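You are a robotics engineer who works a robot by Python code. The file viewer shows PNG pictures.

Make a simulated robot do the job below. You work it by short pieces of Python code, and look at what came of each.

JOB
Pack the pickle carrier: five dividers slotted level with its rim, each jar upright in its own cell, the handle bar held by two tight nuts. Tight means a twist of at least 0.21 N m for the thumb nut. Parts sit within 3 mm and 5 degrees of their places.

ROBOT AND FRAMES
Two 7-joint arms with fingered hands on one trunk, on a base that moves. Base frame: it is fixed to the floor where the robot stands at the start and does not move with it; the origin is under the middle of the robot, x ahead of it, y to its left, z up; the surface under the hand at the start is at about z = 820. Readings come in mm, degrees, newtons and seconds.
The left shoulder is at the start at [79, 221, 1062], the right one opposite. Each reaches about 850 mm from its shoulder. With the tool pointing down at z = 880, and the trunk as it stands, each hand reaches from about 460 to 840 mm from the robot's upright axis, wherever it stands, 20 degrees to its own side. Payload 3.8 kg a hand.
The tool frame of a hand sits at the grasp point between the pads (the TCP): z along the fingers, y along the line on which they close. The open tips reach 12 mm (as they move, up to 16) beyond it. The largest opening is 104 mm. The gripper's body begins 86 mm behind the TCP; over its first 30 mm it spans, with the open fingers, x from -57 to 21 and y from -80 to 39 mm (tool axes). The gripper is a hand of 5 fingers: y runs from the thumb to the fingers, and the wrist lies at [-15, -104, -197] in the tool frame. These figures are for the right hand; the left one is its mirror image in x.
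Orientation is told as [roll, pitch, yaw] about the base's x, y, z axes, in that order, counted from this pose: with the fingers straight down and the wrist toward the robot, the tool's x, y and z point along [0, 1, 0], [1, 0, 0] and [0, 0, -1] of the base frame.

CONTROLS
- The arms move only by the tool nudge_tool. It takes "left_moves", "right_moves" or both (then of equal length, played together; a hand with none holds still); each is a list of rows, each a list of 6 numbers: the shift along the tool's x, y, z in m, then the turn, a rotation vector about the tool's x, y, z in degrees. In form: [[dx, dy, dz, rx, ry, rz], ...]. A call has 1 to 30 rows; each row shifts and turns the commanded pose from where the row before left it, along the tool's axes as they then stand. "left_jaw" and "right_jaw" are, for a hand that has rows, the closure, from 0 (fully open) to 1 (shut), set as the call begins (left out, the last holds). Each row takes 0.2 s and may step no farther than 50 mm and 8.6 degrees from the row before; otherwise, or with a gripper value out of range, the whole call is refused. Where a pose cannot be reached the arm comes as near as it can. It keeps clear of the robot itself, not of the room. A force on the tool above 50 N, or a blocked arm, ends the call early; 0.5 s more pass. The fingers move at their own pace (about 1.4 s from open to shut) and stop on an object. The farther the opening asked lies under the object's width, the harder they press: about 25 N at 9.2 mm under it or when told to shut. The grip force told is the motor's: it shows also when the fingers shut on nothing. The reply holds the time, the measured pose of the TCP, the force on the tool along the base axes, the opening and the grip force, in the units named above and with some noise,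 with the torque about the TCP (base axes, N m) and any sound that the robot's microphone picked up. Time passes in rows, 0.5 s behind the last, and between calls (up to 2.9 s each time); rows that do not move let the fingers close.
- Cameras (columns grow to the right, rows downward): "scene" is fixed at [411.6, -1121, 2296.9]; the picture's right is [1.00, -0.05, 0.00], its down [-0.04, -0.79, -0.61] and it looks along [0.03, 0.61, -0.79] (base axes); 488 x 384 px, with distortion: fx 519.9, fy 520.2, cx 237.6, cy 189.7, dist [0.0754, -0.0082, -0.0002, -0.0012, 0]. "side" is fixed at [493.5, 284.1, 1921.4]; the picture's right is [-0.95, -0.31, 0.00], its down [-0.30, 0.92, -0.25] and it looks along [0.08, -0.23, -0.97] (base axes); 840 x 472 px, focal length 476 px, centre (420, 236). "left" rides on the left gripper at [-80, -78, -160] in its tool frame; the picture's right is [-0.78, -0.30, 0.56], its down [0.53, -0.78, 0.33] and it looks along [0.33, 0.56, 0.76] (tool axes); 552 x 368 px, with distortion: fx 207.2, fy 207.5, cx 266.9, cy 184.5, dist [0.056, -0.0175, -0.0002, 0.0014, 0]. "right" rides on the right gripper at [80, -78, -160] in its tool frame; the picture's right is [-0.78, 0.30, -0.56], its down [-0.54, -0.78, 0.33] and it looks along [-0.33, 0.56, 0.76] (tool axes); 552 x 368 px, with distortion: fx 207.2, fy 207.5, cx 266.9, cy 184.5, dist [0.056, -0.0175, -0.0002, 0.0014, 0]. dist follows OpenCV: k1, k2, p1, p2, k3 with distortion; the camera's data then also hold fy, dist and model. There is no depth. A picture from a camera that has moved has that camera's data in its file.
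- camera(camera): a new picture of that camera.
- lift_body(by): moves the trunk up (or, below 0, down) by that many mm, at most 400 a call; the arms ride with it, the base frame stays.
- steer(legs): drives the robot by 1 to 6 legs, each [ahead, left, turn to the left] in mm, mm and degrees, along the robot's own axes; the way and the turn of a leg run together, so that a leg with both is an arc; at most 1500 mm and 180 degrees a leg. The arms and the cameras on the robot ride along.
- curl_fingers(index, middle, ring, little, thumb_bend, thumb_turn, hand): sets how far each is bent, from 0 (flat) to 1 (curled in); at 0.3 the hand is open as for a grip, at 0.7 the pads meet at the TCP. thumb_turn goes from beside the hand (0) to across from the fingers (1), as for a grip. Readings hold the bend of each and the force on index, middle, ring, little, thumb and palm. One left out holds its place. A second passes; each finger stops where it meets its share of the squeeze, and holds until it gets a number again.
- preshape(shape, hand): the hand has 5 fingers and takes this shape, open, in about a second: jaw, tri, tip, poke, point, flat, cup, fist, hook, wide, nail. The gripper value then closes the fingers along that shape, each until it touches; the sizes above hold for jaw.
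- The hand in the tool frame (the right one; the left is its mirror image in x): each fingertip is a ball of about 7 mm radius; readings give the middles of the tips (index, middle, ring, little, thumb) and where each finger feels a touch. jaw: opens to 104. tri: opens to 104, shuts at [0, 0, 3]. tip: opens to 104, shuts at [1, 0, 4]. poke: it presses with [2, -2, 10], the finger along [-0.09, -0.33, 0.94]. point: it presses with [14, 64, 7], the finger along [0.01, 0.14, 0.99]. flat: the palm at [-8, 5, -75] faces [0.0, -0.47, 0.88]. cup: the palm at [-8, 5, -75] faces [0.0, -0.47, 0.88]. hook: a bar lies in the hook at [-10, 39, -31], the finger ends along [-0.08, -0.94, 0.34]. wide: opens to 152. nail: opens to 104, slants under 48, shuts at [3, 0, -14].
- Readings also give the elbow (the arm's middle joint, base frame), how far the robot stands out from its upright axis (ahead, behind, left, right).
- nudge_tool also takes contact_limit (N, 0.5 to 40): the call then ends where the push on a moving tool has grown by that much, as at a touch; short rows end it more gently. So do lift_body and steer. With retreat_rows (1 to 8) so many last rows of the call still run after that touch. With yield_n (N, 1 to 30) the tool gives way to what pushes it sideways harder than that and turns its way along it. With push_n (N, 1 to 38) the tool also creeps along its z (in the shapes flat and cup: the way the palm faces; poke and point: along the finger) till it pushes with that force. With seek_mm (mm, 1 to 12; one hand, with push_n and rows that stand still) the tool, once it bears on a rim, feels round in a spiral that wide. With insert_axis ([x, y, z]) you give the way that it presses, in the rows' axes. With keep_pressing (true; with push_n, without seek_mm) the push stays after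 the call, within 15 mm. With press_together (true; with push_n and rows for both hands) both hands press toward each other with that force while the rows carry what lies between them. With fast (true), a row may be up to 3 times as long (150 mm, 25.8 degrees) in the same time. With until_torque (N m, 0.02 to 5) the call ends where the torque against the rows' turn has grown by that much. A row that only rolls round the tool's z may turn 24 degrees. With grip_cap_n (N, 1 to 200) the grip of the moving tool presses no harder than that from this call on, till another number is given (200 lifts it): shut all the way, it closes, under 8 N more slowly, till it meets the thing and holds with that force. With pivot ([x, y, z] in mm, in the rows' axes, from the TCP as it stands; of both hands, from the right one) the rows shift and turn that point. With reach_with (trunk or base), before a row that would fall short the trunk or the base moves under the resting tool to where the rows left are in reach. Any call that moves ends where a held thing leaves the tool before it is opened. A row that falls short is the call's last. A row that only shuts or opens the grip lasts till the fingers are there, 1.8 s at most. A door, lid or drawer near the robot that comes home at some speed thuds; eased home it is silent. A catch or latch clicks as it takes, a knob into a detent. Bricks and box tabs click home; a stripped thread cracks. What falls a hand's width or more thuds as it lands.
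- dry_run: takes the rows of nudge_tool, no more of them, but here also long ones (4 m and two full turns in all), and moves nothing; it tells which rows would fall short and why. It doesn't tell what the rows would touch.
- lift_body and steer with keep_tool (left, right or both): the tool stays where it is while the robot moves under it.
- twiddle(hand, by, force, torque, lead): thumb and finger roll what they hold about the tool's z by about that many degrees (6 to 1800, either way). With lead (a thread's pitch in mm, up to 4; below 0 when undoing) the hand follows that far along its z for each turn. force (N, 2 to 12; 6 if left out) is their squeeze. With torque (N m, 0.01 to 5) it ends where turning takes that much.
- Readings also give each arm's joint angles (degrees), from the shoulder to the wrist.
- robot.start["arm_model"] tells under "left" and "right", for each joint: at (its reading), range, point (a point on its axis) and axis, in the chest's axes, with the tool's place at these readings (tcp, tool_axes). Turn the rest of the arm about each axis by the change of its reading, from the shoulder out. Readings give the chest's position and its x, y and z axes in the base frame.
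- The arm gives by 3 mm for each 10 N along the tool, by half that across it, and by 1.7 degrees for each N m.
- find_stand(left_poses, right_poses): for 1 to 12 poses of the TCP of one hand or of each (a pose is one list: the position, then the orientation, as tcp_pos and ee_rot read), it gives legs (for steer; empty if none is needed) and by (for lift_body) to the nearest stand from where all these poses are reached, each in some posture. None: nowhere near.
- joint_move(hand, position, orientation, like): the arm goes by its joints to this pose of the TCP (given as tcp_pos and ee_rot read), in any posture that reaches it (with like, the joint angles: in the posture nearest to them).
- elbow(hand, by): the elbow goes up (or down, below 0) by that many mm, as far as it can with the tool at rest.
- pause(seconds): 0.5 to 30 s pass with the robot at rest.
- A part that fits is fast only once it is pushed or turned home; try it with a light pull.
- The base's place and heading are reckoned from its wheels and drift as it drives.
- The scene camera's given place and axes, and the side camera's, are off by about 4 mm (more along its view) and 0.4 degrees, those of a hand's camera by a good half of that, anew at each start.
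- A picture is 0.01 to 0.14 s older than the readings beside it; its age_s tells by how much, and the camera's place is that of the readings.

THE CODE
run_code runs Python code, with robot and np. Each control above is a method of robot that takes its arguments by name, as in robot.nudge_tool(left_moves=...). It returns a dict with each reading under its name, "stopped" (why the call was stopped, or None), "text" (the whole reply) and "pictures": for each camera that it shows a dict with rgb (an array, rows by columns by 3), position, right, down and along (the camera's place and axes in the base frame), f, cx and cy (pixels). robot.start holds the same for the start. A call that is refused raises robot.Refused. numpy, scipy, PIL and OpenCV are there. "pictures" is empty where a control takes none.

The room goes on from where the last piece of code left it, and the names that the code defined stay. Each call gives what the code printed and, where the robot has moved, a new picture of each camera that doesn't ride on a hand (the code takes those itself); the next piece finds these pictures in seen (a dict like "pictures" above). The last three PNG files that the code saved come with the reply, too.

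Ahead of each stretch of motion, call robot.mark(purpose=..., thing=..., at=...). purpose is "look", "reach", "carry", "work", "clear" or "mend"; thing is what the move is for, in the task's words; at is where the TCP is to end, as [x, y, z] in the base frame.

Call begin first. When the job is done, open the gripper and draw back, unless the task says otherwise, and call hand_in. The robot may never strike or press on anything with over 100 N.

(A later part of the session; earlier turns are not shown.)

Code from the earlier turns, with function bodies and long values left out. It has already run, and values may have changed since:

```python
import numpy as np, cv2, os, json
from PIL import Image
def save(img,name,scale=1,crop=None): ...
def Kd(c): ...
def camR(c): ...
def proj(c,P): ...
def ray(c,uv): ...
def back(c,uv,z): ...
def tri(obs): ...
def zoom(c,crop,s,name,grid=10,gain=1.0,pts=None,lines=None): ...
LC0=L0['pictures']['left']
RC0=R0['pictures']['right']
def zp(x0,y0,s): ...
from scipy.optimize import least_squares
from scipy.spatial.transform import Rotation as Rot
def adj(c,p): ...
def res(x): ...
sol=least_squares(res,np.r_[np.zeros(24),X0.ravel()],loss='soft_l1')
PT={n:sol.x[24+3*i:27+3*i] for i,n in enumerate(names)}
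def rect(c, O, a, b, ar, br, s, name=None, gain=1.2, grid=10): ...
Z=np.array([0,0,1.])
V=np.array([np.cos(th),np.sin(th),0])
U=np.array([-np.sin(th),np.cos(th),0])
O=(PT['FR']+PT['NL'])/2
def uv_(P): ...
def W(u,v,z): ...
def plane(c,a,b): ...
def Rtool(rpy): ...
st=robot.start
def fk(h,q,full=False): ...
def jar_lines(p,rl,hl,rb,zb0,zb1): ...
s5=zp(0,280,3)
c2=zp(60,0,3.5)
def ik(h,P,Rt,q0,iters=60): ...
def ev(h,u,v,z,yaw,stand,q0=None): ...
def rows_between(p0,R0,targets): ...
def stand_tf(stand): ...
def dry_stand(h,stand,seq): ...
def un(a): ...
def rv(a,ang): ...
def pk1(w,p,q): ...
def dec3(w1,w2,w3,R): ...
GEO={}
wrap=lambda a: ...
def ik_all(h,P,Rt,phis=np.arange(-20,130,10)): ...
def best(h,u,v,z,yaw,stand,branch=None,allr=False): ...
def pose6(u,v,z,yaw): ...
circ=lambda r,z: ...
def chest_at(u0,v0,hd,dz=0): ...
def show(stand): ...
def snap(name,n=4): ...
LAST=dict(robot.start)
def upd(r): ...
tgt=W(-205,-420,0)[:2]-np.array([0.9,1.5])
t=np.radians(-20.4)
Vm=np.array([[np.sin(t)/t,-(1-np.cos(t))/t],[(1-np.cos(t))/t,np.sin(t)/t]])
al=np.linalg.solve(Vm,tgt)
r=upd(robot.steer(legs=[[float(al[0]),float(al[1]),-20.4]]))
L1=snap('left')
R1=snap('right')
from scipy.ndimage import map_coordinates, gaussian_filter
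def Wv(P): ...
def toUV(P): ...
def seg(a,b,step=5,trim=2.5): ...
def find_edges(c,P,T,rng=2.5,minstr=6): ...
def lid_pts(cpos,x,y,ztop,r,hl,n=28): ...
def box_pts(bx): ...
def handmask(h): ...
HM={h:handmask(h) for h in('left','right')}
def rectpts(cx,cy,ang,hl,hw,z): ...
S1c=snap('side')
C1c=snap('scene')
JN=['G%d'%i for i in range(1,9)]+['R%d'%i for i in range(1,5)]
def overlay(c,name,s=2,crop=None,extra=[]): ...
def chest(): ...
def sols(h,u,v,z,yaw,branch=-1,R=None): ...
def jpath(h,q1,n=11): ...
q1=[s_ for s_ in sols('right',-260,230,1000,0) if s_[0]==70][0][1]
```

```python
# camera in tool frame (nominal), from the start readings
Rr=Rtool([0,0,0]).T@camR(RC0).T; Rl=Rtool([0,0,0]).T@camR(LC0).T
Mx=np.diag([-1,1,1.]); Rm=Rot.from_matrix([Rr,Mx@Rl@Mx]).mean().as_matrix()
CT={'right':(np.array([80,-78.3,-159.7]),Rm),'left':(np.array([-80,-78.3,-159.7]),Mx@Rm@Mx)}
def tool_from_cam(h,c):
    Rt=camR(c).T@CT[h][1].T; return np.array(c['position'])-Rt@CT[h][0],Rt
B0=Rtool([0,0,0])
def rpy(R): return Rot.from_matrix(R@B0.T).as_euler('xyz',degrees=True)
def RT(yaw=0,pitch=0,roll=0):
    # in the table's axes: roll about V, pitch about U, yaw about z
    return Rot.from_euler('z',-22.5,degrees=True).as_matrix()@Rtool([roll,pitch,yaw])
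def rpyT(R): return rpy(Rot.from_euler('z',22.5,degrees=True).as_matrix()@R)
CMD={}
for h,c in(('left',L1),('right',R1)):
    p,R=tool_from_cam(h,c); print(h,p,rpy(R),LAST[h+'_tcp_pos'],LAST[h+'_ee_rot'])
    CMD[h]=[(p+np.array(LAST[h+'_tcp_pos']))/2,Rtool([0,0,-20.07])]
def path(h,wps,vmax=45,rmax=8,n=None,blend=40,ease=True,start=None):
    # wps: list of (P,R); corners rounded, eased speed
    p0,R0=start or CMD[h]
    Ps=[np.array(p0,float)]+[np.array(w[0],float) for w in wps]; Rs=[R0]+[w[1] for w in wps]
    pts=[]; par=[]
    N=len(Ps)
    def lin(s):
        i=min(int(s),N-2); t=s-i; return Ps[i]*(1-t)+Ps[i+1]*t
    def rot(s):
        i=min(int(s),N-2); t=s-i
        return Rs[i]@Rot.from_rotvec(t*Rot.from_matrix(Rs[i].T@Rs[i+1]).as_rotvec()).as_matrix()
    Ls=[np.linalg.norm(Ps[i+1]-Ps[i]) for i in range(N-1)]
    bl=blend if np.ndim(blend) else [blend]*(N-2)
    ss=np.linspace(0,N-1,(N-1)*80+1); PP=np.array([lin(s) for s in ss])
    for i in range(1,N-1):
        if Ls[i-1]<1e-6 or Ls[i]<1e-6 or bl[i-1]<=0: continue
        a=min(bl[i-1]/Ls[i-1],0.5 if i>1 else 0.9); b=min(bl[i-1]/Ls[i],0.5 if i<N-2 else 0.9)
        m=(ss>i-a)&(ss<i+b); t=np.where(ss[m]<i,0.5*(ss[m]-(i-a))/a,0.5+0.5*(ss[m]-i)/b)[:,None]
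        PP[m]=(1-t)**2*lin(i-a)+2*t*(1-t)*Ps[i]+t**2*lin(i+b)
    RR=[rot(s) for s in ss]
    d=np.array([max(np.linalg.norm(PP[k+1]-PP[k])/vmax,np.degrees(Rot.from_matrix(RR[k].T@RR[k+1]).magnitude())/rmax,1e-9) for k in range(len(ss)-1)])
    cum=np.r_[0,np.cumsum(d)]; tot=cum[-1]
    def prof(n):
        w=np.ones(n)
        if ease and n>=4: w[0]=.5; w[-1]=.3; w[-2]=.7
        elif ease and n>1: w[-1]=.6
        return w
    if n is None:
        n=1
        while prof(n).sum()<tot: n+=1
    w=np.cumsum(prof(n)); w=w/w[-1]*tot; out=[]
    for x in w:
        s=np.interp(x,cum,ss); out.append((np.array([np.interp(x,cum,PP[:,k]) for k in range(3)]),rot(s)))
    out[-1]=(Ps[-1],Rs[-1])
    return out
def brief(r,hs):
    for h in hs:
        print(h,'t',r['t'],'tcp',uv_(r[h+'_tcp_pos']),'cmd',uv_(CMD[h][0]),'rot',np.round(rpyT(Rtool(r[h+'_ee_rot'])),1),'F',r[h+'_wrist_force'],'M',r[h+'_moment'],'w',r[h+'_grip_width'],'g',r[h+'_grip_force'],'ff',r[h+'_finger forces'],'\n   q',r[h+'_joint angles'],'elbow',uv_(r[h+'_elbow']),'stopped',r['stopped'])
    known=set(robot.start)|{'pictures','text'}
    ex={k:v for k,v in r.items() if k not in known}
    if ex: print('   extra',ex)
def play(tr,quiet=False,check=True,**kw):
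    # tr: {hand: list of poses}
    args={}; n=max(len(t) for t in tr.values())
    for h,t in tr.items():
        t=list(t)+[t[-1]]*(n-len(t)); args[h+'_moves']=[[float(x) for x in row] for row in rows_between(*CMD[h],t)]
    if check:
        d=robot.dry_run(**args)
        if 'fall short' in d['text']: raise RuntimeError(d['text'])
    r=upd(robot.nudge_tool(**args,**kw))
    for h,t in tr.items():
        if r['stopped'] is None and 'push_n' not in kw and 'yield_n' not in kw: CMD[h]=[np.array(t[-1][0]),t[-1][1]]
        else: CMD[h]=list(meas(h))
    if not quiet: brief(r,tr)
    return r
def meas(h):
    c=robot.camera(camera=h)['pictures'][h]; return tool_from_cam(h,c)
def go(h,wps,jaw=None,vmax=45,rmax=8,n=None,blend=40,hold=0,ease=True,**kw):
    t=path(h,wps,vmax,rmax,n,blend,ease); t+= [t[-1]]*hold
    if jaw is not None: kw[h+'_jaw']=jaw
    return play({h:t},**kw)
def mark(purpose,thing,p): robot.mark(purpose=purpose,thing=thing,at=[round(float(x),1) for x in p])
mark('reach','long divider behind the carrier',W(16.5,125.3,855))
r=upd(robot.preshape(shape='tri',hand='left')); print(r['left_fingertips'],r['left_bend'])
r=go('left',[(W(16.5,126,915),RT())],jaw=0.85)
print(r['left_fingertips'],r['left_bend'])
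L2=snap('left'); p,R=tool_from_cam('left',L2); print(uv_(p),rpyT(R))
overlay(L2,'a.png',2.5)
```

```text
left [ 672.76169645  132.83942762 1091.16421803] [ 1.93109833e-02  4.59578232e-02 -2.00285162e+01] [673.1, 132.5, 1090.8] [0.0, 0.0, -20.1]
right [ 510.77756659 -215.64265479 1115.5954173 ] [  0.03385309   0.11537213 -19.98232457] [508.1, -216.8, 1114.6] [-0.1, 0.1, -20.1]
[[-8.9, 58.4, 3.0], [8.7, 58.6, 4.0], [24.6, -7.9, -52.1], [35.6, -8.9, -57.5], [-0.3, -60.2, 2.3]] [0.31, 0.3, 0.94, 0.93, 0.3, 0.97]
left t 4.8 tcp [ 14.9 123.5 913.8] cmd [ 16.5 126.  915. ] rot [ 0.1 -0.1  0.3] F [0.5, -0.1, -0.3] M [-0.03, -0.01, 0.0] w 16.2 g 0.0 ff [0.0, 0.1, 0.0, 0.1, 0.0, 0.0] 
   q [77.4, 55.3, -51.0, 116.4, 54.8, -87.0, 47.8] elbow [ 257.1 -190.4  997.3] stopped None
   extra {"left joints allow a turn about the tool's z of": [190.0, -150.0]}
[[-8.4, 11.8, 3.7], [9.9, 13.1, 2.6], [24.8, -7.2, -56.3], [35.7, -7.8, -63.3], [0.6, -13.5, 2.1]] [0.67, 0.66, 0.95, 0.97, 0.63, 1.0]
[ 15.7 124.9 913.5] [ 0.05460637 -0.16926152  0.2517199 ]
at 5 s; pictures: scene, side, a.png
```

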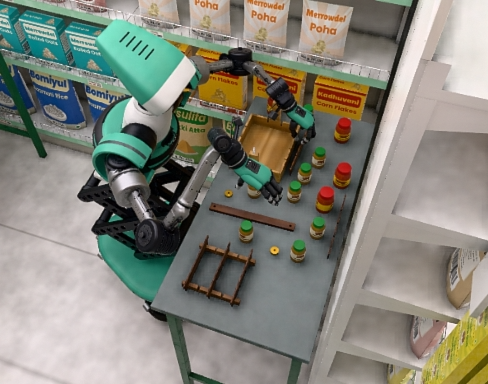

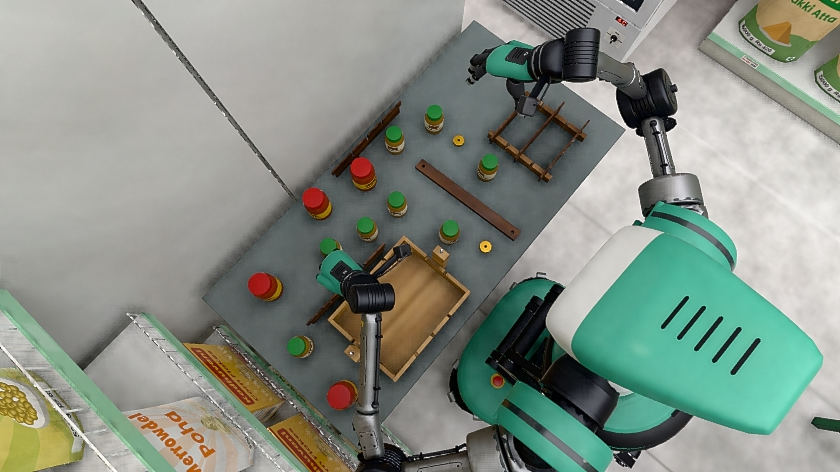

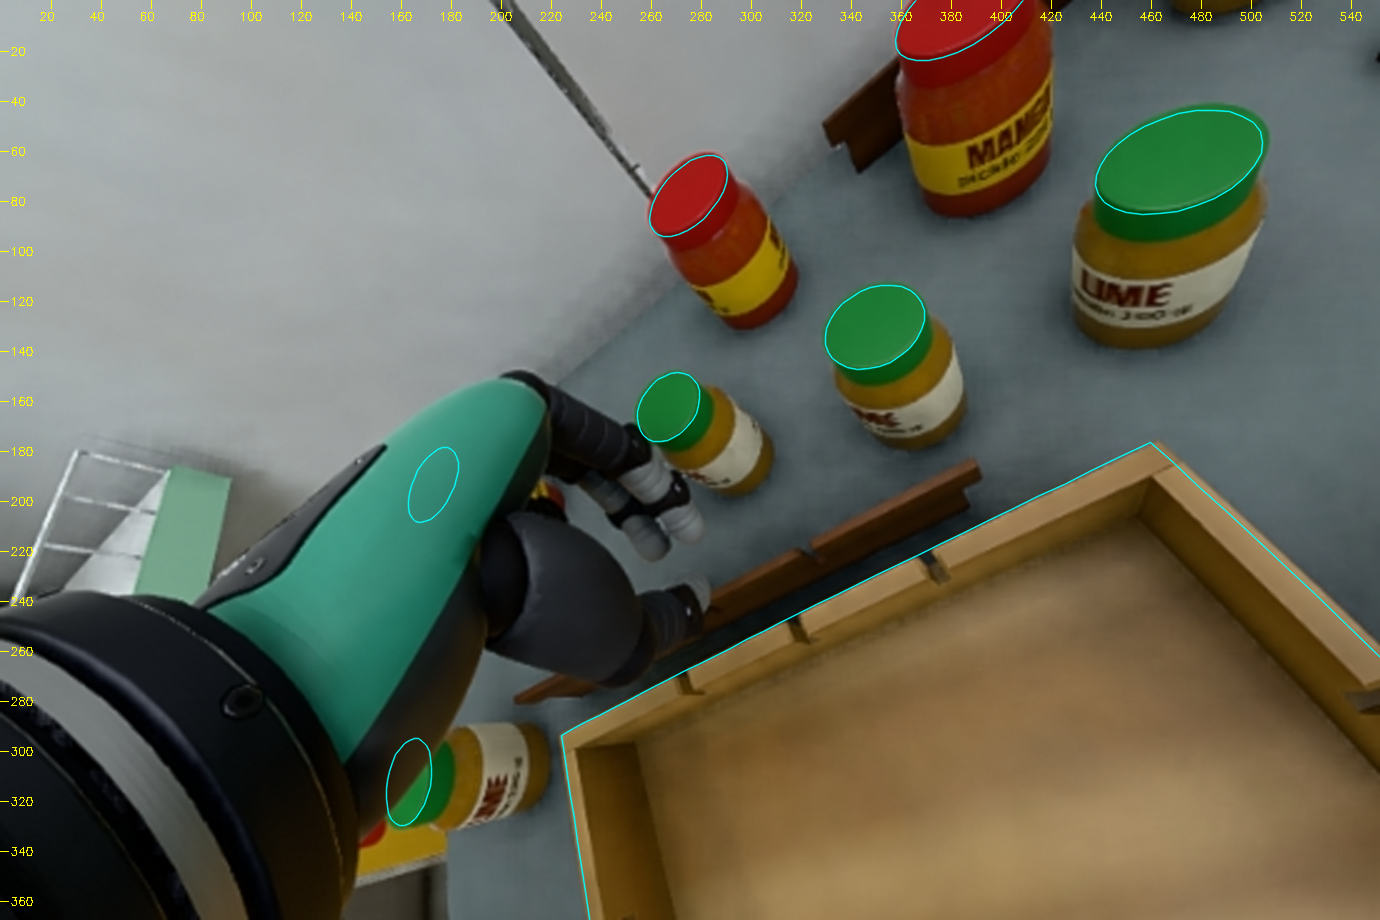

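```python
p,R=tool_from_cam('left',L2)
C2=adj(snap('scene'),sol.x[18:24]); S2=adj(snap('side'),sol.x[0:6]); R2c=snap('right')
def drawtips(img,tips,ar,br,s):
    for t in tips:
        cv2.circle(img,(int((t[1]-ar[0])*s),int((br[1]+t[2])*s)),int(7*s),(0,255,255),1)
    return img
a=drawtips(rect(L2,p,R[:,1],-R[:,2],(-70,70),(-20,110),5,gain=2),[LAST['left_fingertips'][4]],(-70,70),(-20,110),5)
b=drawtips(rect(C2,p,R[:,1],-R[:,2],(-70,70),(-20,110),5,gain=2),[LAST['left_fingertips'][4]],(-70,70),(-20,110),5)
Image.fromarray(np.hstack([a,b])).save('a.png')
tips=np.array(LAST['left_fingertips'])@R.T+p
def ball(c,P,r=7):
    v=un(P-c['position']); e1=un(np.cross(v,Z)); e2=np.cross(v,e1); t=np.linspace(0,2*np.pi,24)
    return P+r*(np.cos(t)[:,None]*e1+np.sin(t)[:,None]*e2)
zoom(L2,(185,140,315,290),8,'b.png',gain=2,lines=[ball(L2,tips[i]) for i in(0,1,4)])
zoom(C2,(270,85,330,155),12,'c.png',gain=1.8,lines=[ball(C2,tips[i]) for i in(0,1,4)])
```

```text
at 5 s; pictures: a.png, b.png, c.png
```

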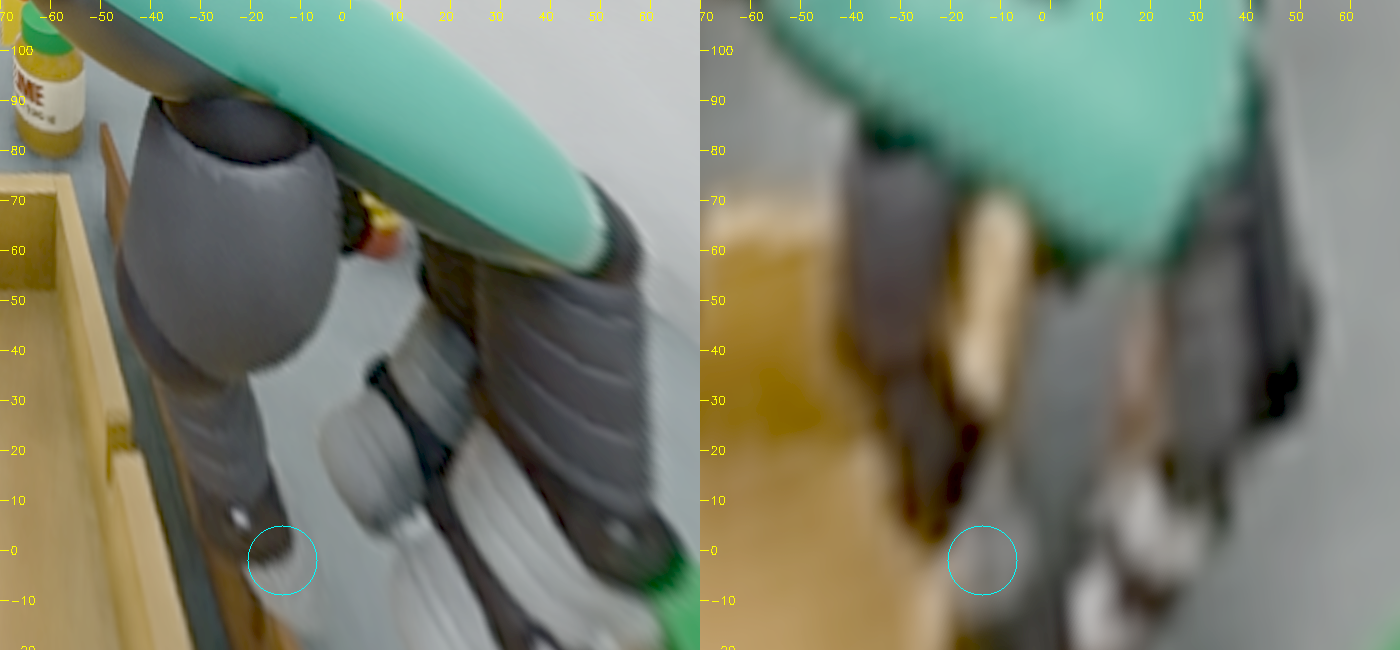

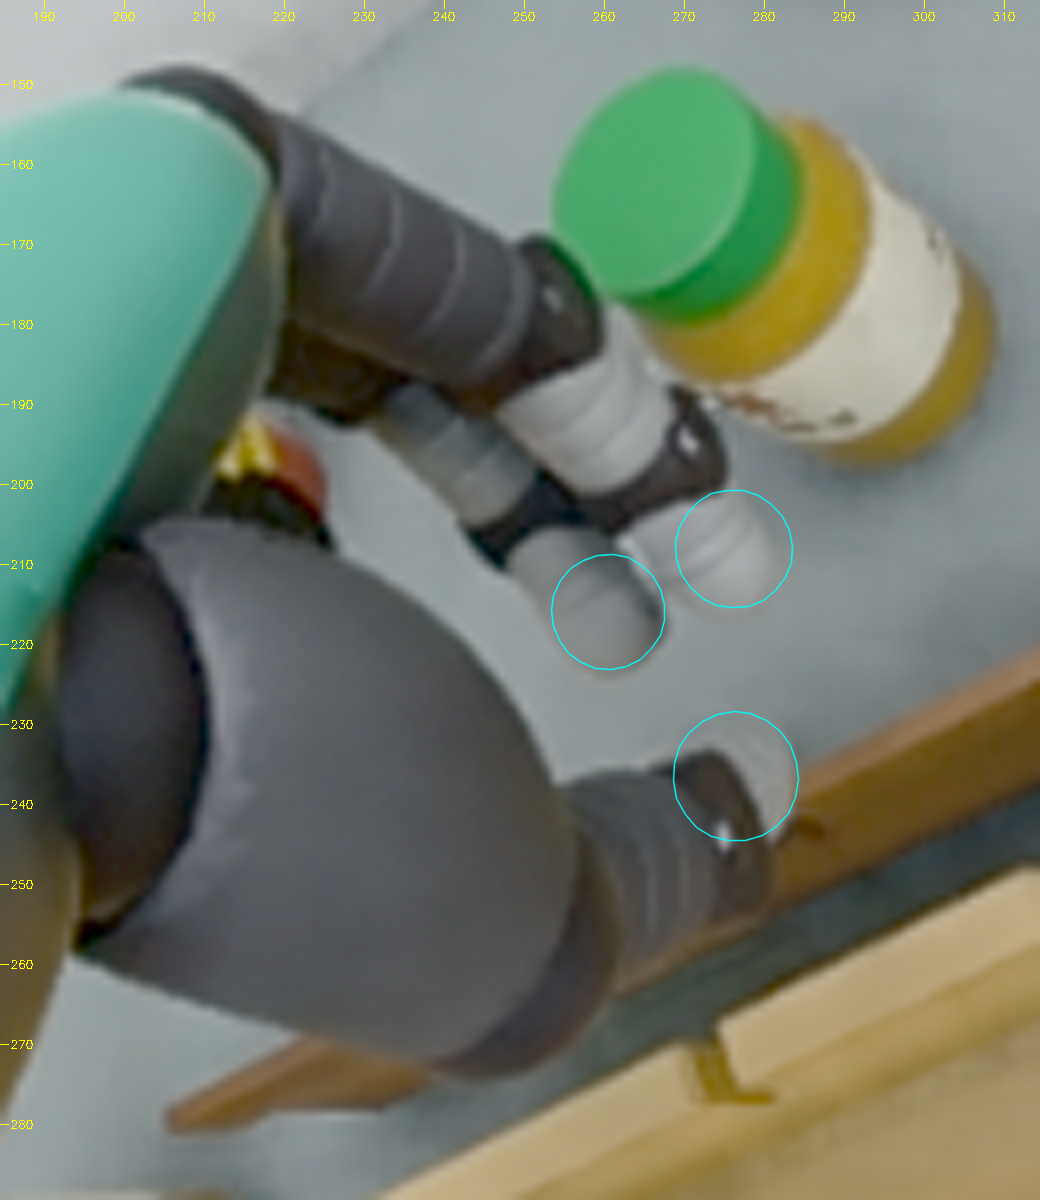

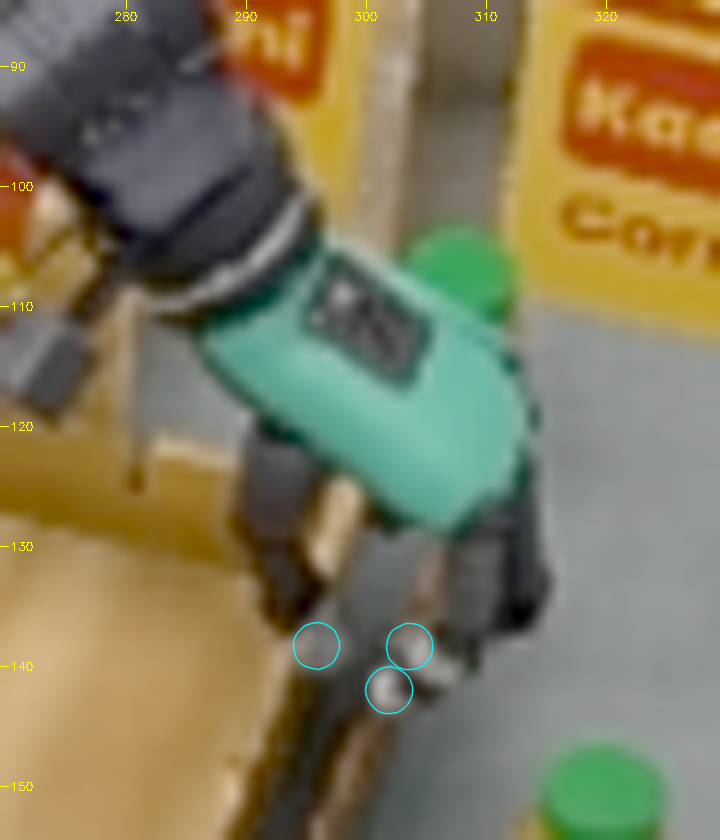

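```python
def handmask2(h):
    m=np.zeros((368,552),np.uint8)
    poly=np.array([[0,232],[80,232],[150,165],[180,148],[208,143],[270,160],[288,200],[292,245],[310,285],[310,312],[260,300],[195,272],[150,340],[145,368],[0,368]])
    if h=='right': poly=np.c_[534-poly[:,0],poly[:,1]]; poly[0,0]=poly[-1,0]=552
    cv2.fillPoly(m,[poly],1); return m>0
HM2={h:handmask2(h) for h in('left','right')}
L2['mask']=HM2['left']; R2c['mask']=HM['right']
MAP=dict(box=np.array([0,0,0,871,126,99,8.]),jar={n:PT[n][:2].copy() for n in JN},jp=np.array([893.8,18,11,906,24,12.]))
def model_pts(M,cpos,sel=None):
    Ps,Ts=box_pts(M['box']); Ps=[Ps];Ts=[Ts]; ids=[np.full(len(Ps[0]),-1)]
    for j,n in enumerate(JN):
        z,r,hl=M['jp'][:3] if n[0]=='G' else M['jp'][3:]
        P,T,f=lid_pts(cpos,*M['jar'][n],z,r,hl)
        P=P.copy(); P[f>0,2]-=hl
        Ps.append(P); Ts.append(T); ids.append(np.where(np.abs(f)<0.25,-9,j))
    return np.vstack(Ps),np.vstack(Ts),np.concatenate(ids)
def lidcolor(rgb,kind):
    r,g,b=rgb[...,0],rgb[...,1],rgb[...,2]
    return (g>1.35*r)&(g>1.15*b) if kind=='G' else (r>2.2*g)&(r>2.2*b)
def observe(c,cc,M,rng=2.0,skip=()):
    P,T,ids=model_pts(M,cc['position']); cc=dict(cc); cc['mask']=c.get('mask',np.zeros(c['rgb'].shape[:2],bool))
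    if 'f32' not in c: c['f32']=gaussian_filter(c['rgb'].astype(np.float32),(0.5,0.5,0))
    cc['f32']=c['f32']
    e,n,ok,s=find_edges(cc,P,T,rng); ok&=ids!=-9
    H,Wd=c['rgb'].shape[:2]; smp=lambda q:c['f32'][np.clip(np.round(q[:,1]).astype(int),0,H-1),np.clip(np.round(q[:,0]).astype(int),0,Wd-1)]
    a=smp(e+1.8*n); b=smp(e-1.8*n)
    for j,nm in enumerate(JN):
        m=ids==j
        if nm in skip: ok&=~m; continue
        ok[m]&=lidcolor(a[m],nm[0])!=lidcolor(b[m],nm[0])
        if nm[0]=='R': ok[m]&=P[m,2]>M['jp'][3]-1
    tan=lambda x:(x[:,0]>1.08*x[:,1])&(x[:,1]>1.12*x[:,2])&(x[:,0]>95)
    m=ids==-1; a2=smp(e+1.2*n); b2=smp(e-1.2*n); ok[m]&=(tan(a2[m])|tan(b2[m]))&(s[m]>10)
    if 'box' in skip: ok&=~m
    return e,n,ok,ids
def cam_adj_tool(c,h,he,nz,od=None):
    Rc=camR(c); Rt=Rc.T@CT[h][1].T
    d=adj(c,np.r_[Rt@he[:3]+nz[:3],Rt@he[3:]+nz[3:]])
    if od is not None:
        Rz=Rot.from_euler('z',od[2],degrees=True).as_matrix(); c0=np.array([101,174,0.])
        d['position']=c0+Rz@(d['position']-c0)+[od[0],od[1],0]
        for k in('right','down','along'): d[k]=Rz@d[k]
    return d
PICS=[('S',A0_side,0),('S',S1c,0),('C',A0_scene,0),('C',C1c,0),('left',A0_left,0),('right',A0_right,0),('left',L1,1),('right',R1,1),('left',L2,1),('right',R2c,1)]
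def unpack(x):
    M=dict(box=x[0:7],jp=x[7:13],jar={n:x[13+2*j:15+2*j] for j,n in enumerate(JN)})
    G=dict(S=x[37:43],C=x[43:49],left=x[49:55],right=x[55:61],od=x[61:64]); return M,G,x[64:].reshape(-1,6)
def cams_of(G,NZ):
    return [adj(c,G[k]) if k in 'SC' else cam_adj_tool(c,k,G[k],NZ[i],G['od'] if o else None) for i,(k,c,o) in enumerate(PICS)]
x=np.r_[MAP['box'],MAP['jp'],np.concatenate([MAP['jar'][n] for n in JN]),sol.x[0:6],sol.x[18:24],np.zeros(15),np.zeros(6*len(PICS))]
for rng in(2.5,1.5,1.2):
    M,G,NZ=unpack(x); cs=cams_of(G,NZ); OBS=[observe(PICS[i][1],cs[i],M,rng) for i in range(len(PICS))]; cps=[c['position'] for c in cs]
    def f(x):
        M,G,NZ=unpack(x); cs=cams_of(G,NZ); r=[]
        for i,(e,n,ok,ids) in enumerate(OBS):
            P,_,_=model_pts(M,cps[i]); d=np.einsum('ij,ij->i',proj(cs[i],P[ok])-e[ok],n[ok])/0.3
            r.append(np.sign(d)*np.sqrt(np.log1p(d*d))*0.5)
        r+=[G['S']/([4]*3+[.4]*3),G['C']/([4]*3+[.4]*3),G['left']/([2]*3+[.25]*3),G['right']/([2]*3+[.25]*3),G['od']/[3,3,.3],(NZ/([.7]*3+[.08]*3)).ravel()]
        return np.concatenate(r)
    x=least_squares(f,x,max_nfev=8,x_scale='jac').x
M,G,NZ=unpack(x); cs=cams_of(G,NZ)
np.set_printoptions(suppress=True,linewidth=200)
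print('box',np.round(M['box'],2),'jp',np.round(M['jp'],2)); print({k:np.round(v,2).tolist() for k,v in G.items()}); print(np.round(NZ,2))
for n in JN: print(n,uv_(np.r_[M['jar'][n],0])[:2],np.round(M['jar'][n]-PT[n][:2],1))
for i,(e,n,ok,ids) in enumerate(OBS):
    P,_,_=model_pts(M,cps[i]); d=np.einsum('ij,ij->i',proj(cs[i],P[ok])-e[ok],n[ok]); print(PICS[i][0],ok.sum(),np.round(np.median(np.abs(d)),2))
```

```text
box [ -1.     0.11   0.08 871.39 126.33  99.45   8.08] jp [ 8.94680000e+02  1.78900000e+01  1.45700000e+01  9.06100000e+02  2.32800000e+01 -1.16510501e+08]
{'S': [0.57, 3.47, 0.66, -0.06, 0.01, 0.12], 'C': [-0.9, 2.48, -1.34, -0.27, 0.08, 0.19], 'left': [-0.52, 0.59, 0.97, 0.14, -0.03, -0.11], 'right': [-0.75, -0.67, -1.13, -0.15, 0.1, 0.09], 'od': [0.88, 0.27, -0.08]}
[[-0.   -0.   -0.    0.    0.    0.  ]
 [-0.   -0.    0.   -0.   -0.   -0.  ]
 [-0.    0.    0.   -0.    0.    0.  ]
 [ 0.    0.    0.   -0.    0.    0.  ]
 [-0.09 -0.26  0.47 -0.03 -0.04 -0.02]
 [ 0.05  0.06  0.81  0.03 -0.05  0.02]
 [-0.15 -0.05 -0.29 -0.01  0.02  0.02]
 [-0.58 -0.48  0.11 -0.04  0.02  0.  ]
 [ 0.38  0.16 -0.3   0.05  0.02  0.01]
 [ 0.4   0.38 -0.78  0.03  0.02 -0.04]]
G1 [-400.9  241. ] [ 0.7 -1.2]
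G2 [-295.1  277.8] [ 0.4 -0.6]
G3 [-388.3   60.7] [ 0.2 -1.2]
G4 [-176.4  164.1] [ 0.2 -0.5]
G5 [-85.1 176.5] [ 0.1 -0.2]
G6 [-205.    27.1] [ 0.4 -0.5]
G7 [  5.1 205.6] [-0.  -0.4]
G8 [206.7 107.3] [-0.2  0. ]
R1 [-178.5  273.7] [ 0.8 -0.4]
R2 [-53.5 305.3] [ 0.8 -0.6]
R3 [163.3 256.8] [-0.1 -0.1]
R4 [219.2 -31.4] [-0.2 -1.1]
S 338 0.07
S 329 0.08
C 274 0.12
C 272 0.12
left 283 0.09
right 224 0.12
left 210 0.1
right 146 0.12
left 151 0.14
right 143 0.13
at 5 s; pictures: none, as the robot has not moved
```

```python
MAP=dict(box=M['box'].copy(),jar={n:M['jar'][n].copy() for n in JN},jp=np.r_[M['jp'][:5],14.]); GG={k:v.copy() for k,v in G.items()}
GONE=set()
def side_cam(n=4): return adj(snap('side',n),GG['S'])
def scene_cam(n=4): return adj(snap('scene',n),GG['C'])
def true_tool(h,c):
    # c: adjusted camera; take out the hand-eye offset
    Rt=camR(c).T@CT[h][1].T; Rt=Rt@Rot.from_rotvec(-np.radians(GG[h][3:])).as_matrix()
    return np.array(c['position'])-Rt@(CT[h][0]+GG[h][:3]),Rt
def loc(h,c=None,skip=(),verbose=True,mask=None,sp=0.9,sr=0.1):
    if c is None: c=snap(h)
    c['mask']=HM2[h] if mask is None else mask; nz=np.zeros(6)
    for rng in(2.5,1.5,1.2):
        cc=cam_adj_tool(c,h,GG[h],nz,GG['od']); e,n,ok,ids=observe(c,cc,MAP,rng,skip=set(skip)|GONE); P=model_pts(MAP,cc['position'])[0][ok]
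        if ok.sum()<10: break
        def f(z):
            d=np.einsum('ij,ij->i',proj(cam_adj_tool(c,h,GG[h],z,GG['od']),P)-e[ok],n[ok])/0.3
            return np.r_[np.sign(d)*np.sqrt(np.log1p(d*d))*0.5,z/([sp]*3+[sr]*3)]
        nz=least_squares(f,nz).x
    cc=cam_adj_tool(c,h,GG[h],nz,GG['od']); p,R=true_tool(h,cc); cc['tool']=(p,R); cc['raw']=c
    if verbose: print(h,'n',ok.sum(),'nz',np.round(nz,2),'true tcp',uv_(p),np.round(rpyT(R),2),'cmd',uv_(CMD[h][0]),np.round(rpyT(CMD[h][1]),2),'true-cmd',np.round(toUV(p)[0]-toUV(CMD[h][0])[0],1))
    return cc
L2a=loc('left',L2)
a=rect(L2a,W(0,0,860),-U,V,(-180,100),(100,150),5,gain=1.8)
b=rect(cs[4],W(0,0,860),-U,V,(-180,100),(100,150),5,gain=1.8)
c_=rect(cs[0],W(0,0,860),-U,V,(-180,100),(100,150),5,gain=1.8)
d_=rect(cs[6],W(0,0,860),-U,V,(-180,100),(100,150),5,gain=1.8)
Image.fromarray(np.vstack([a,b,c_,d_])).save('a.png')
```

```text
left n 151 nz [ 0.41  0.13 -0.29  0.06  0.03  0.02] true tcp [ 15.9 126.  913.2] [ 0.1  -0.12  0.18] cmd [ 16.5 126.  915. ] [0. 0. 0.] true-cmd [-0.6  0.  -1.8]
at 5 s; pictures: a.png
```

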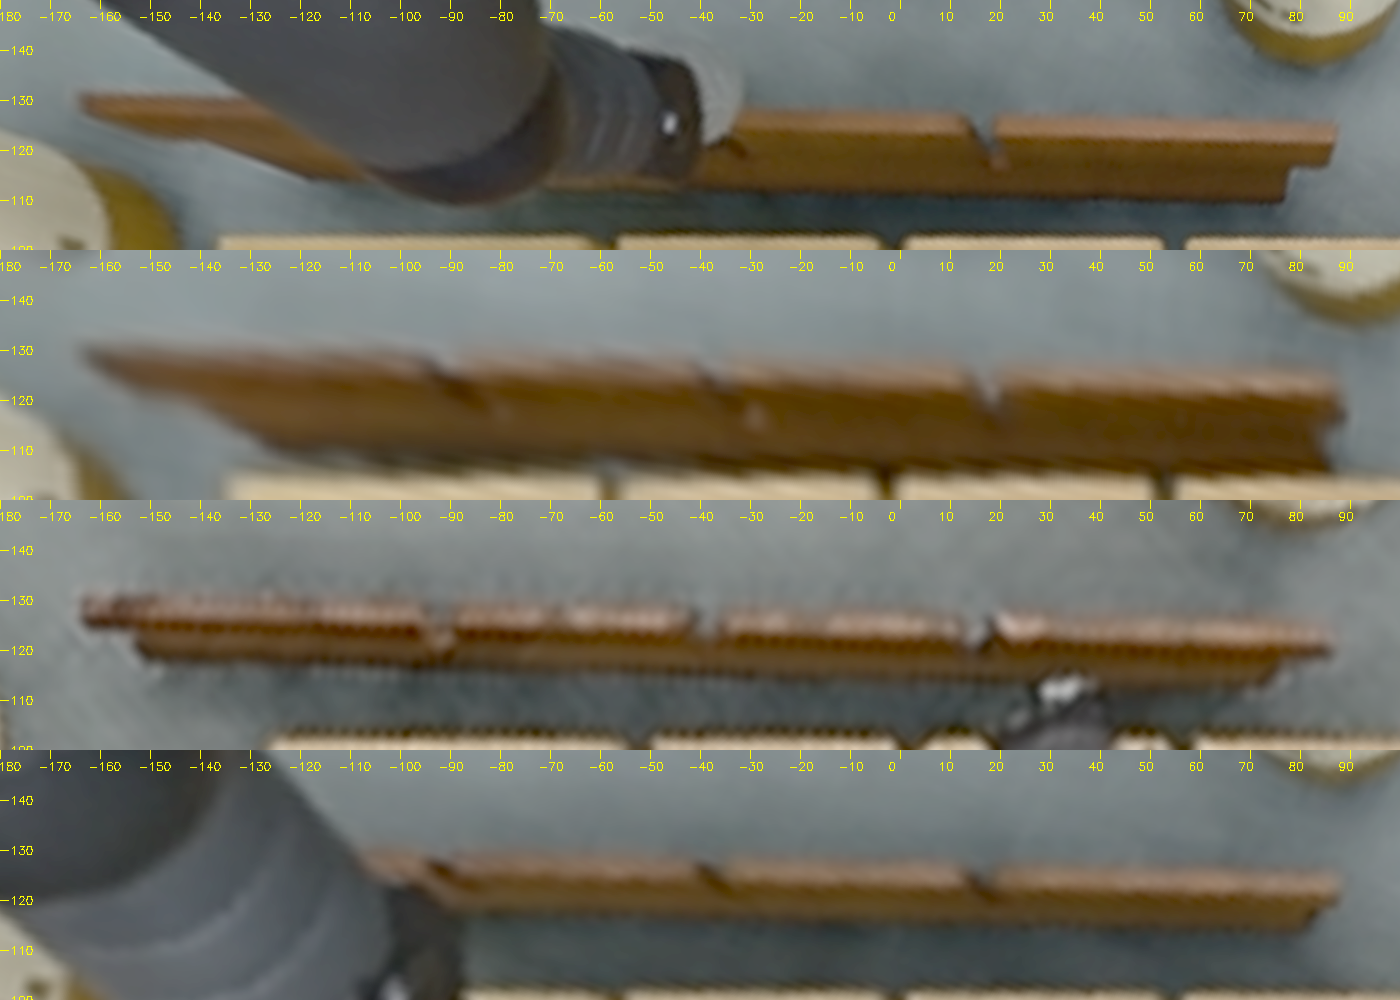

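```python
def swivel(h,q):
    g=GEO[h]; P,Rt,pts,_=fk(h,q,True); w=un(pts[5]-g['S']); dn=un(np.array([0,0,-1.])+w*w[2]); outw=np.cross(dn,w)
    if (outw[1]>0)!=(h=='left'): outw=-outw
    e=pts[3]-g['S']; return round(float(np.degrees(np.arctan2(e@outw,e@dn))),1)
print(swivel('left',st['left_joint angles']),swivel('left',LAST['left_joint angles']),swivel('right',LAST['right_joint angles']))
for tgt in [(56,127,856,0),(17,27,865,0),(17,27,925,0)]:
    print(tgt)
    for s_ in sols('left',*tgt): print('  ',s_)
```

```text
56.3 69.4 56.2
(56, 127, 856, 0)
   (-20, [43, -14, 14, 116, -11, -104, -20], 8.8, [-36, -190, 826])
   (-10, [41, -5, 9, 116, -2, -105, -12], 9.8, [4, -196, 816])
   (0, [40, 3, 4, 116, 6, -105, -4], 10.0, [46, -202, 813])
   (10, [40, 12, -1, 116, 14, -104, 4], 11.4, [88, -207, 818])
   (20, [40, 21, -5, 116, 21, -101, 12], 13.8, [129, -212, 830])
   (30, [42, 30, -11, 116, 29, -98, 20], 17.2, [167, -217, 848])
   (40, [44, 38, -17, 116, 35, -94, 26], 21.4, [201, -221, 874])
   (50, [48, 47, -24, 116, 41, -89, 33], 26.4, [231, -224, 905])
   (60, [55, 55, -34, 116, 47, -83, 38], 28.3, [254, -226, 940])
   (70, [66, 61, -48, 116, 52, -77, 44], 28.3, [272, -227, 979])
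   (80, [83, 66, -68, 116, 57, -70, 49], 28.3, [282, -228, 1021])
   (90, [105, 67, -93, 116, 61, -64, 53], 28.3, [285, -227, 1063])
   (100, [127, 65, -117, 116, 65, -56, 57], 28.3, [280, -225, 1106])
   (100, [-53, 115, 63, 116, 65, -56, 57], 12.6, [280, -225, 1106])
   (110, [142, 60, -136, 116, 68, -49, 61], 11.4, [268, -223, 1147])
   (110, [-38, 120, 44, 116, 68, -49, 61], 26.8, [268, -223, 1147])
   (120, [-28, 127, 32, 116, 72, -42, 65], 19.8, [250, -219, 1185])
(17, 27, 865, 0)
   (-20, [29, -19, 5, 138, -16, -113, -20], 2.1, [-69, -252, 802])
   (-10, [28, -10, 2, 138, -7, -115, -11], 0.3, [-23, -254, 790])
   (10, [28, 10, -3, 138, 10, -114, 8], 0.7, [72, -258, 790])
   (20, [29, 19, -5, 138, 19, -112, 18], 3.0, [119, -260, 802])
   (30, [30, 29, -8, 138, 26, -109, 26], 5.7, [162, -262, 822])
   (40, [32, 39, -12, 138, 33, -104, 34], 5.7, [202, -263, 850])
   (50, [35, 48, -16, 138, 39, -99, 42], 5.7, [236, -265, 884])
   (60, [41, 57, -23, 138, 45, -93, 48], 5.7, [263, -266, 924])
   (70, [50, 66, -34, 138, 49, -87, 54], 5.7, [284, -267, 967])
   (80, [69, 73, -54, 138, 53, -80, 60], 5.7, [296, -267, 1014])
   (90, [104, 76, -90, 138, 57, -72, 65], 5.7, [301, -267, 1062])
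   (100, [139, 73, -126, 138, 60, -65, 70], 5.7, [296, -267, 1110])
   (100, [-41, 107, 54, 138, 60, -65, 70], 5.7, [296, -267, 1110])
   (110, [158, 66, -146, 138, 62, -57, 75], 0.9, [284, -266, 1156])
   (110, [-22, 114, 34, 138, 62, -57, 75], 5.7, [284, -266, 1156])
   (120, [-13, 123, 23, 138, 64, -49, 80], 5.7, [264, -266, 1200])
(17, 27, 925, 0)
   (40, [45, 38, -12, 137, 41, -114, 37], 1.4, [203, -217, 878])
   (50, [49, 48, -17, 137, 48, -107, 44], 7.0, [236, -226, 911])
   (60, [54, 57, -24, 137, 54, -101, 49], 7.0, [263, -235, 949])
   (70, [64, 65, -35, 137, 60, -93, 54], 7.0, [283, -245, 991])
   (80, [83, 72, -55, 137, 64, -85, 58], 7.0, [295, -255, 1037])
   (90, [116, 75, -90, 137, 68, -77, 62], 7.0, [299, -265, 1083])
   (90, [-64, 105, 90, 137, 68, -77, 62], 1.8, [299, -265, 1083])
   (100, [149, 72, -124, 137, 72, -69, 65], 7.0, [295, -275, 1130])
   (100, [-31, 108, 56, 137, 72, -69, 65], 7.0, [295, -275, 1130])
   (110, [168, 65, -145, 137, 76, -61, 68], 1.9, [282, -284, 1175])
   (110, [-12, 115, 35, 137, 76, -61, 68], 7.0, [282, -284, 1175])
   (120, [-2, 123, 24, 137, 79, -52, 70], 7.0, [261, -293, 1218])
at 5 s; pictures: none, as the robot has not moved
```

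```python
print(LAST['stands out'],LAST['robot x, y, heading'],uv_(LAST['robot x, y, heading'][:2]+[0]),LAST['chest position'])
S2=side_cam(); C2=scene_cam()
for z in (976,):
    Ls=[[W(347,367,z),W(347,-700,z)]]
zoom(C2,(130,0,420,140),4.5,'a.png',grid=20,lines=Ls)
zoom(S2,(100,280,520,472),3,'b.png',grid=20,lines=Ls)
pl=[plane(S2,s5(425,97),s5(915,572)),plane(C2,c2(1147,288),c2(200,92))]
for v in(300,0,-200,-400):
    A=np.array([pl[0][0],pl[1][0],V]); b=np.array([pl[0][1],pl[1][1],v+O@V]); print(uv_(np.linalg.solve(A,b)))
```

```text
[613.0, 365.0, 525.0, 510.0] [100.9, 174.1, -19.9] [-201.6 -426.7    0. ] [140.4, 157.5, 1071.9]
[345.2 300.  978.5]
[343.2   0.  972.8]
[ 341.8 -200.   968.9]
[ 340.5 -400.   965.1]
at 5 s; pictures: a.png, b.png
```

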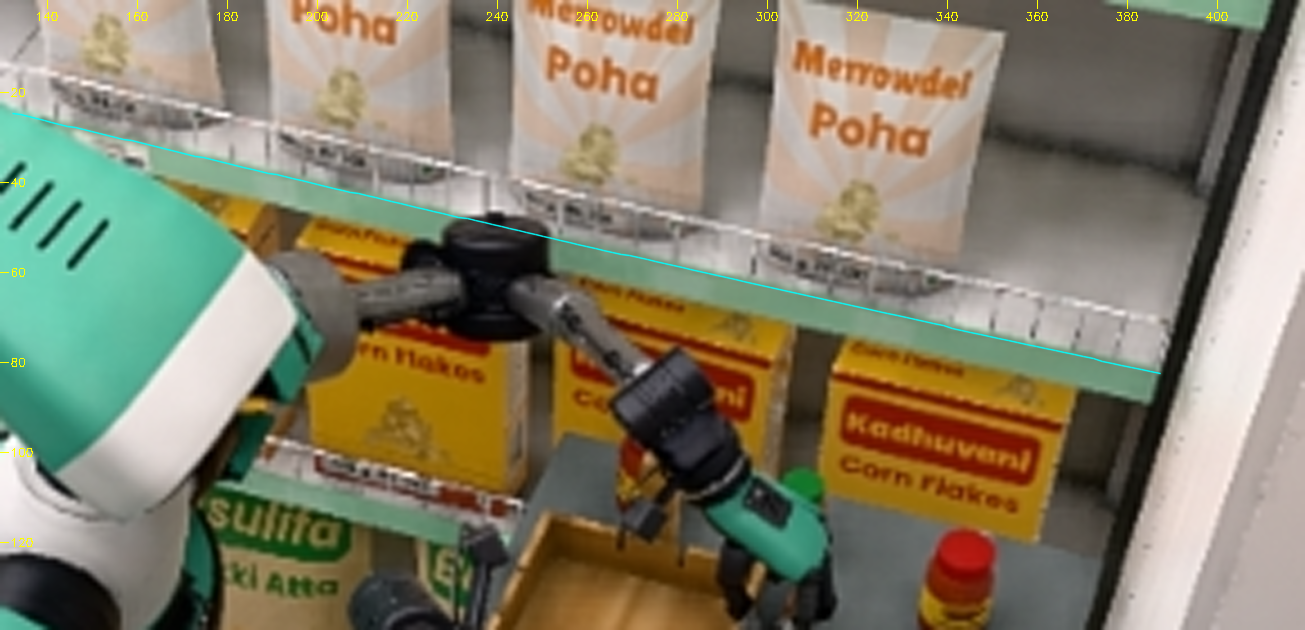

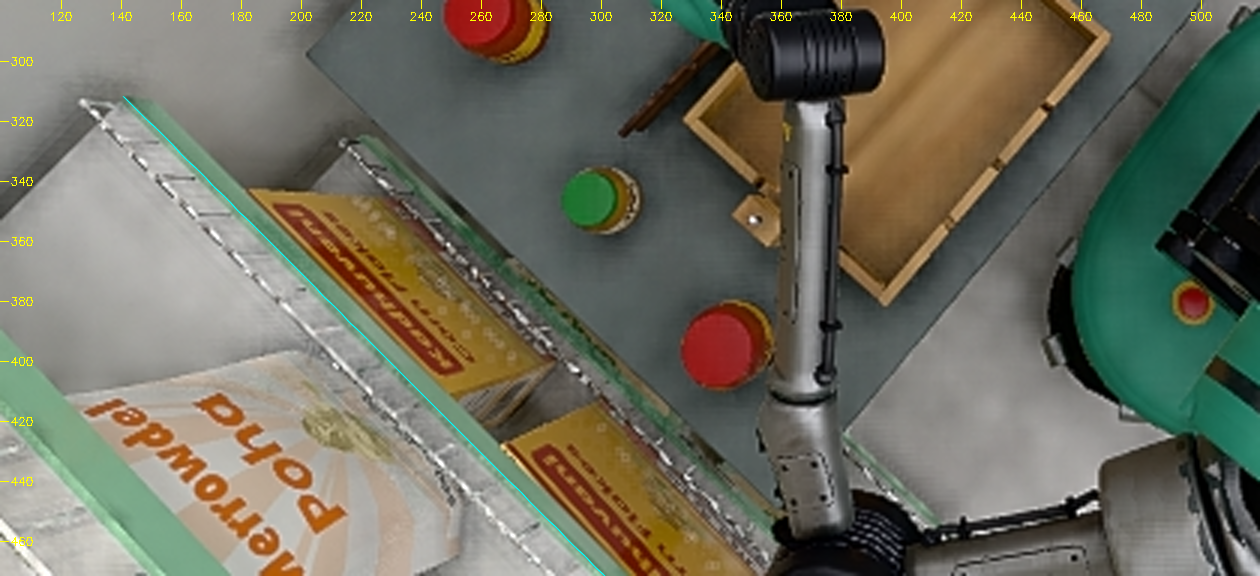

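```python
tests=[('LB','right',-238,333,853,0),('LBup','right',-238,333,930,0),('LA','left',56,127,855,0),('insL','right',20,-27,865,0),('insL','right',-20,-27,865,0),('insL','right',-20,27,865,0),('insL','left',17,-27,865,0),('insL','left',17,27,865,0),
('S3','right',-547,-51,853,0),('S3up','right',-547,-51,915,0),('insS','right',54,0,865,90),('insS','right',54,0,930,90),('insS','right',-54,0,865,90),
('R3','left',163,257,900,0),('R2','left',-53,304,900,0),('R2up','left',-53,304,980,0),('R4','left',220,-32,900,0),('c','left',87,-60,910,0),('c','left',87,-60,910,-30),('c','right',27,-60,900,20),('c','right',-27,-60,900,10),('c','right',-87,-60,910,0),('R1','right',-178,273,900,10),('G2','right',-295,277,890,0),
('bar','right',-303,52,825,90),('barput','right',0,0,990,0),('nutB','left',-240,-57,825,-45),('nutput','right',-135,0,985,0),('nutput','left',135,0,985,0)]
def show2(sds):
    print(sds)
    for n,h,*p in tests:
        s_='%-7s %-5s %-22s'%(n,h,p)
        for stand in sds:
            b=best(h,*p,stand,-1)
            cp,cr=chest_at(*stand); g=GEO[h]; d=np.linalg.norm(cr.T@(W(*p[:3])-cp)+cr.T@Rtool([0,0,p[3]-22.5])@g['wt']-g['S'])
            s_+=' | d%3d m%5s'%(d,'-' if b is None else int(b[2]))
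        print(s_)
show2([(-260,-410,5,0),(-260,-410,5,100),(-260,-410,5,180),(-260,-410,9,0),(-260,-410,9,100),(-260,-410,9,180)])
```

```text
[(-260, -410, 5, 0), (-260, -410, 5, 100), (-260, -410, 5, 180), (-260, -410, 9, 0), (-260, -410, 9, 100), (-260, -410, 9, 180)]
LB      right [-238, 333, 853, 0]    | d583 m   33 | d621 m    - | d653 m    - | d566 m   41 | d605 m   30 | d638 m    -
LBup    right [-238, 333, 930, 0]    | d586 m   32 | d611 m   24 | d633 m    - | d570 m   40 | d595 m   34 | d618 m   22
LA      left  [56, 127, 855, 0]      | d386 m   29 | d430 m   40 | d470 m   51 | d401 m   33 | d444 m   44 | d484 m   54
insL    right [20, -27, 865, 0]      | d510 m    1 | d534 m    2 | d562 m    0 | d498 m    6 | d523 m    6 | d552 m    5
insL    right [-20, -27, 865, 0]     | d473 m    9 | d498 m   10 | d528 m   10 | d461 m   13 | d487 m   14 | d518 m   14
insL    right [-20, 27, 865, 0]      | d496 m   11 | d523 m   11 | d553 m    9 | d483 m   16 | d511 m   16 | d542 m   13
insL    left  [17, -27, 865, 0]      | d227 m   -4 | d276 m    5 | d327 m   16 | d242 m   -1 | d290 m    8 | d339 m   18
insL    left  [17, 27, 865, 0]       | d279 m    6 | d325 m   15 | d371 m   26 | d294 m    9 | d340 m   19 | d384 m   29
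S3      right [-547, -51, 853, 0]    | d179 m    - | d235 m   -3 | d293 m    9 | d171 m    - | d225 m   -4 | d285 m    7
S3up    right [-547, -51, 915, 0]    | d186 m    - | d210 m    - | d255 m    1 | d178 m    - | d200 m    - | d245 m   -1
insS    right [54, 0, 865, 90]       | d534 m   14 | d563 m   11 | d593 m    6 | d519 m   20 | d550 m   17 | d580 m   12
insS    right [54, 0, 930, 90]       | d538 m   14 | d555 m   12 | d575 m    9 | d523 m   20 | d541 m   18 | d562 m   15
insS    right [-54, 0, 865, 90]      | d453 m   36 | d487 m   34 | d520 m   30 | d437 m   41 | d473 m   39 | d507 m   36
R3      left  [163, 257, 900, 0]     | d545 m   55 | d576 m   53 | d603 m   37 | d559 m   55 | d590 m   46 | d617 m   24
R2      left  [-53, 304, 900, 0]     | d550 m   52 | d581 m   45 | d609 m   33 | d566 m   45 | d597 m   36 | d624 m    -
R2up    left  [-53, 304, 980, 0]     | d561 m   48 | d577 m   46 | d594 m   42 | d576 m   42 | d593 m   38 | d609 m   32
R4      left  [220, -32, 900, 0]     | d344 m   19 | d369 m   25 | d402 m   33 | d351 m   21 | d378 m   27 | d411 m   35
c       left  [87, -60, 910, 0]      | d233 m   -3 | d261 m    2 | d301 m   10 | d244 m   -1 | d273 m    4 | d312 m   13
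c       left  [87, -60, 910, -30]    | d281 m    6 | d306 m   11 | d342 m   19 | d290 m    8 | d318 m   14 | d353 m   22
c       right [27, -60, 900, 20]     | d478 m    6 | d494 m    7 | d518 m    7 | d467 m   10 | d484 m   11 | d509 m   11
c       right [-27, -60, 900, 10]    | d441 m   12 | d458 m   14 | d483 m   15 | d429 m   16 | d447 m   17 | d474 m   18
c       right [-87, -60, 910, 0]     | d401 m   16 | d417 m   18 | d442 m   19 | d389 m   15 | d406 m   21 | d432 m   21
R1      right [-178, 273, 900, 10]   | d551 m   34 | d580 m   29 | d607 m   21 | d535 m   42 | d565 m   36 | d592 m   30
G2      right [-295, 277, 890, 0]    | d511 m   46 | d544 m   47 | d573 m   40 | d495 m   45 | d528 m   52 | d558 m   48
bar     right [-303, 52, 825, 90]    | d386 m   29 | d437 m   42 | d482 m   54 | d370 m   25 | d422 m   38 | d468 m   50
barput  right [0, 0, 990, 0]         | d518 m    6 | d517 m    6 | d527 m    6 | d505 m   11 | d505 m   11 | d516 m   11
nutB    left  [-240, -57, 825, -45]  | d263 m    2 | d319 m   14 | d373 m   26 | d278 m    5 | d333 m   17 | d385 m   29
nutput  right [-135, 0, 985, 0]      | d402 m   17 | d401 m   30 | d415 m   29 | d388 m   16 | d388 m   30 | d402 m   33
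nutput  left  [135, 0, 985, 0]       | d328 m   16 | d330 m   16 | d347 m   20 | d338 m   18 | d342 m   19 | d360 m   23
at 5 s; pictures: none, as the robot has not moved
```

```python
zoom(cs[4],(0,90,210,260),5,'a.png',grid=10)
zoom(C2,(290,0,420,100),8,'b.png',grid=10)
zoom(L2a,(0,160,110,250),8,'c.png',grid=10)
```

```text
at 5 s; pictures: a.png, b.png, c.png
```

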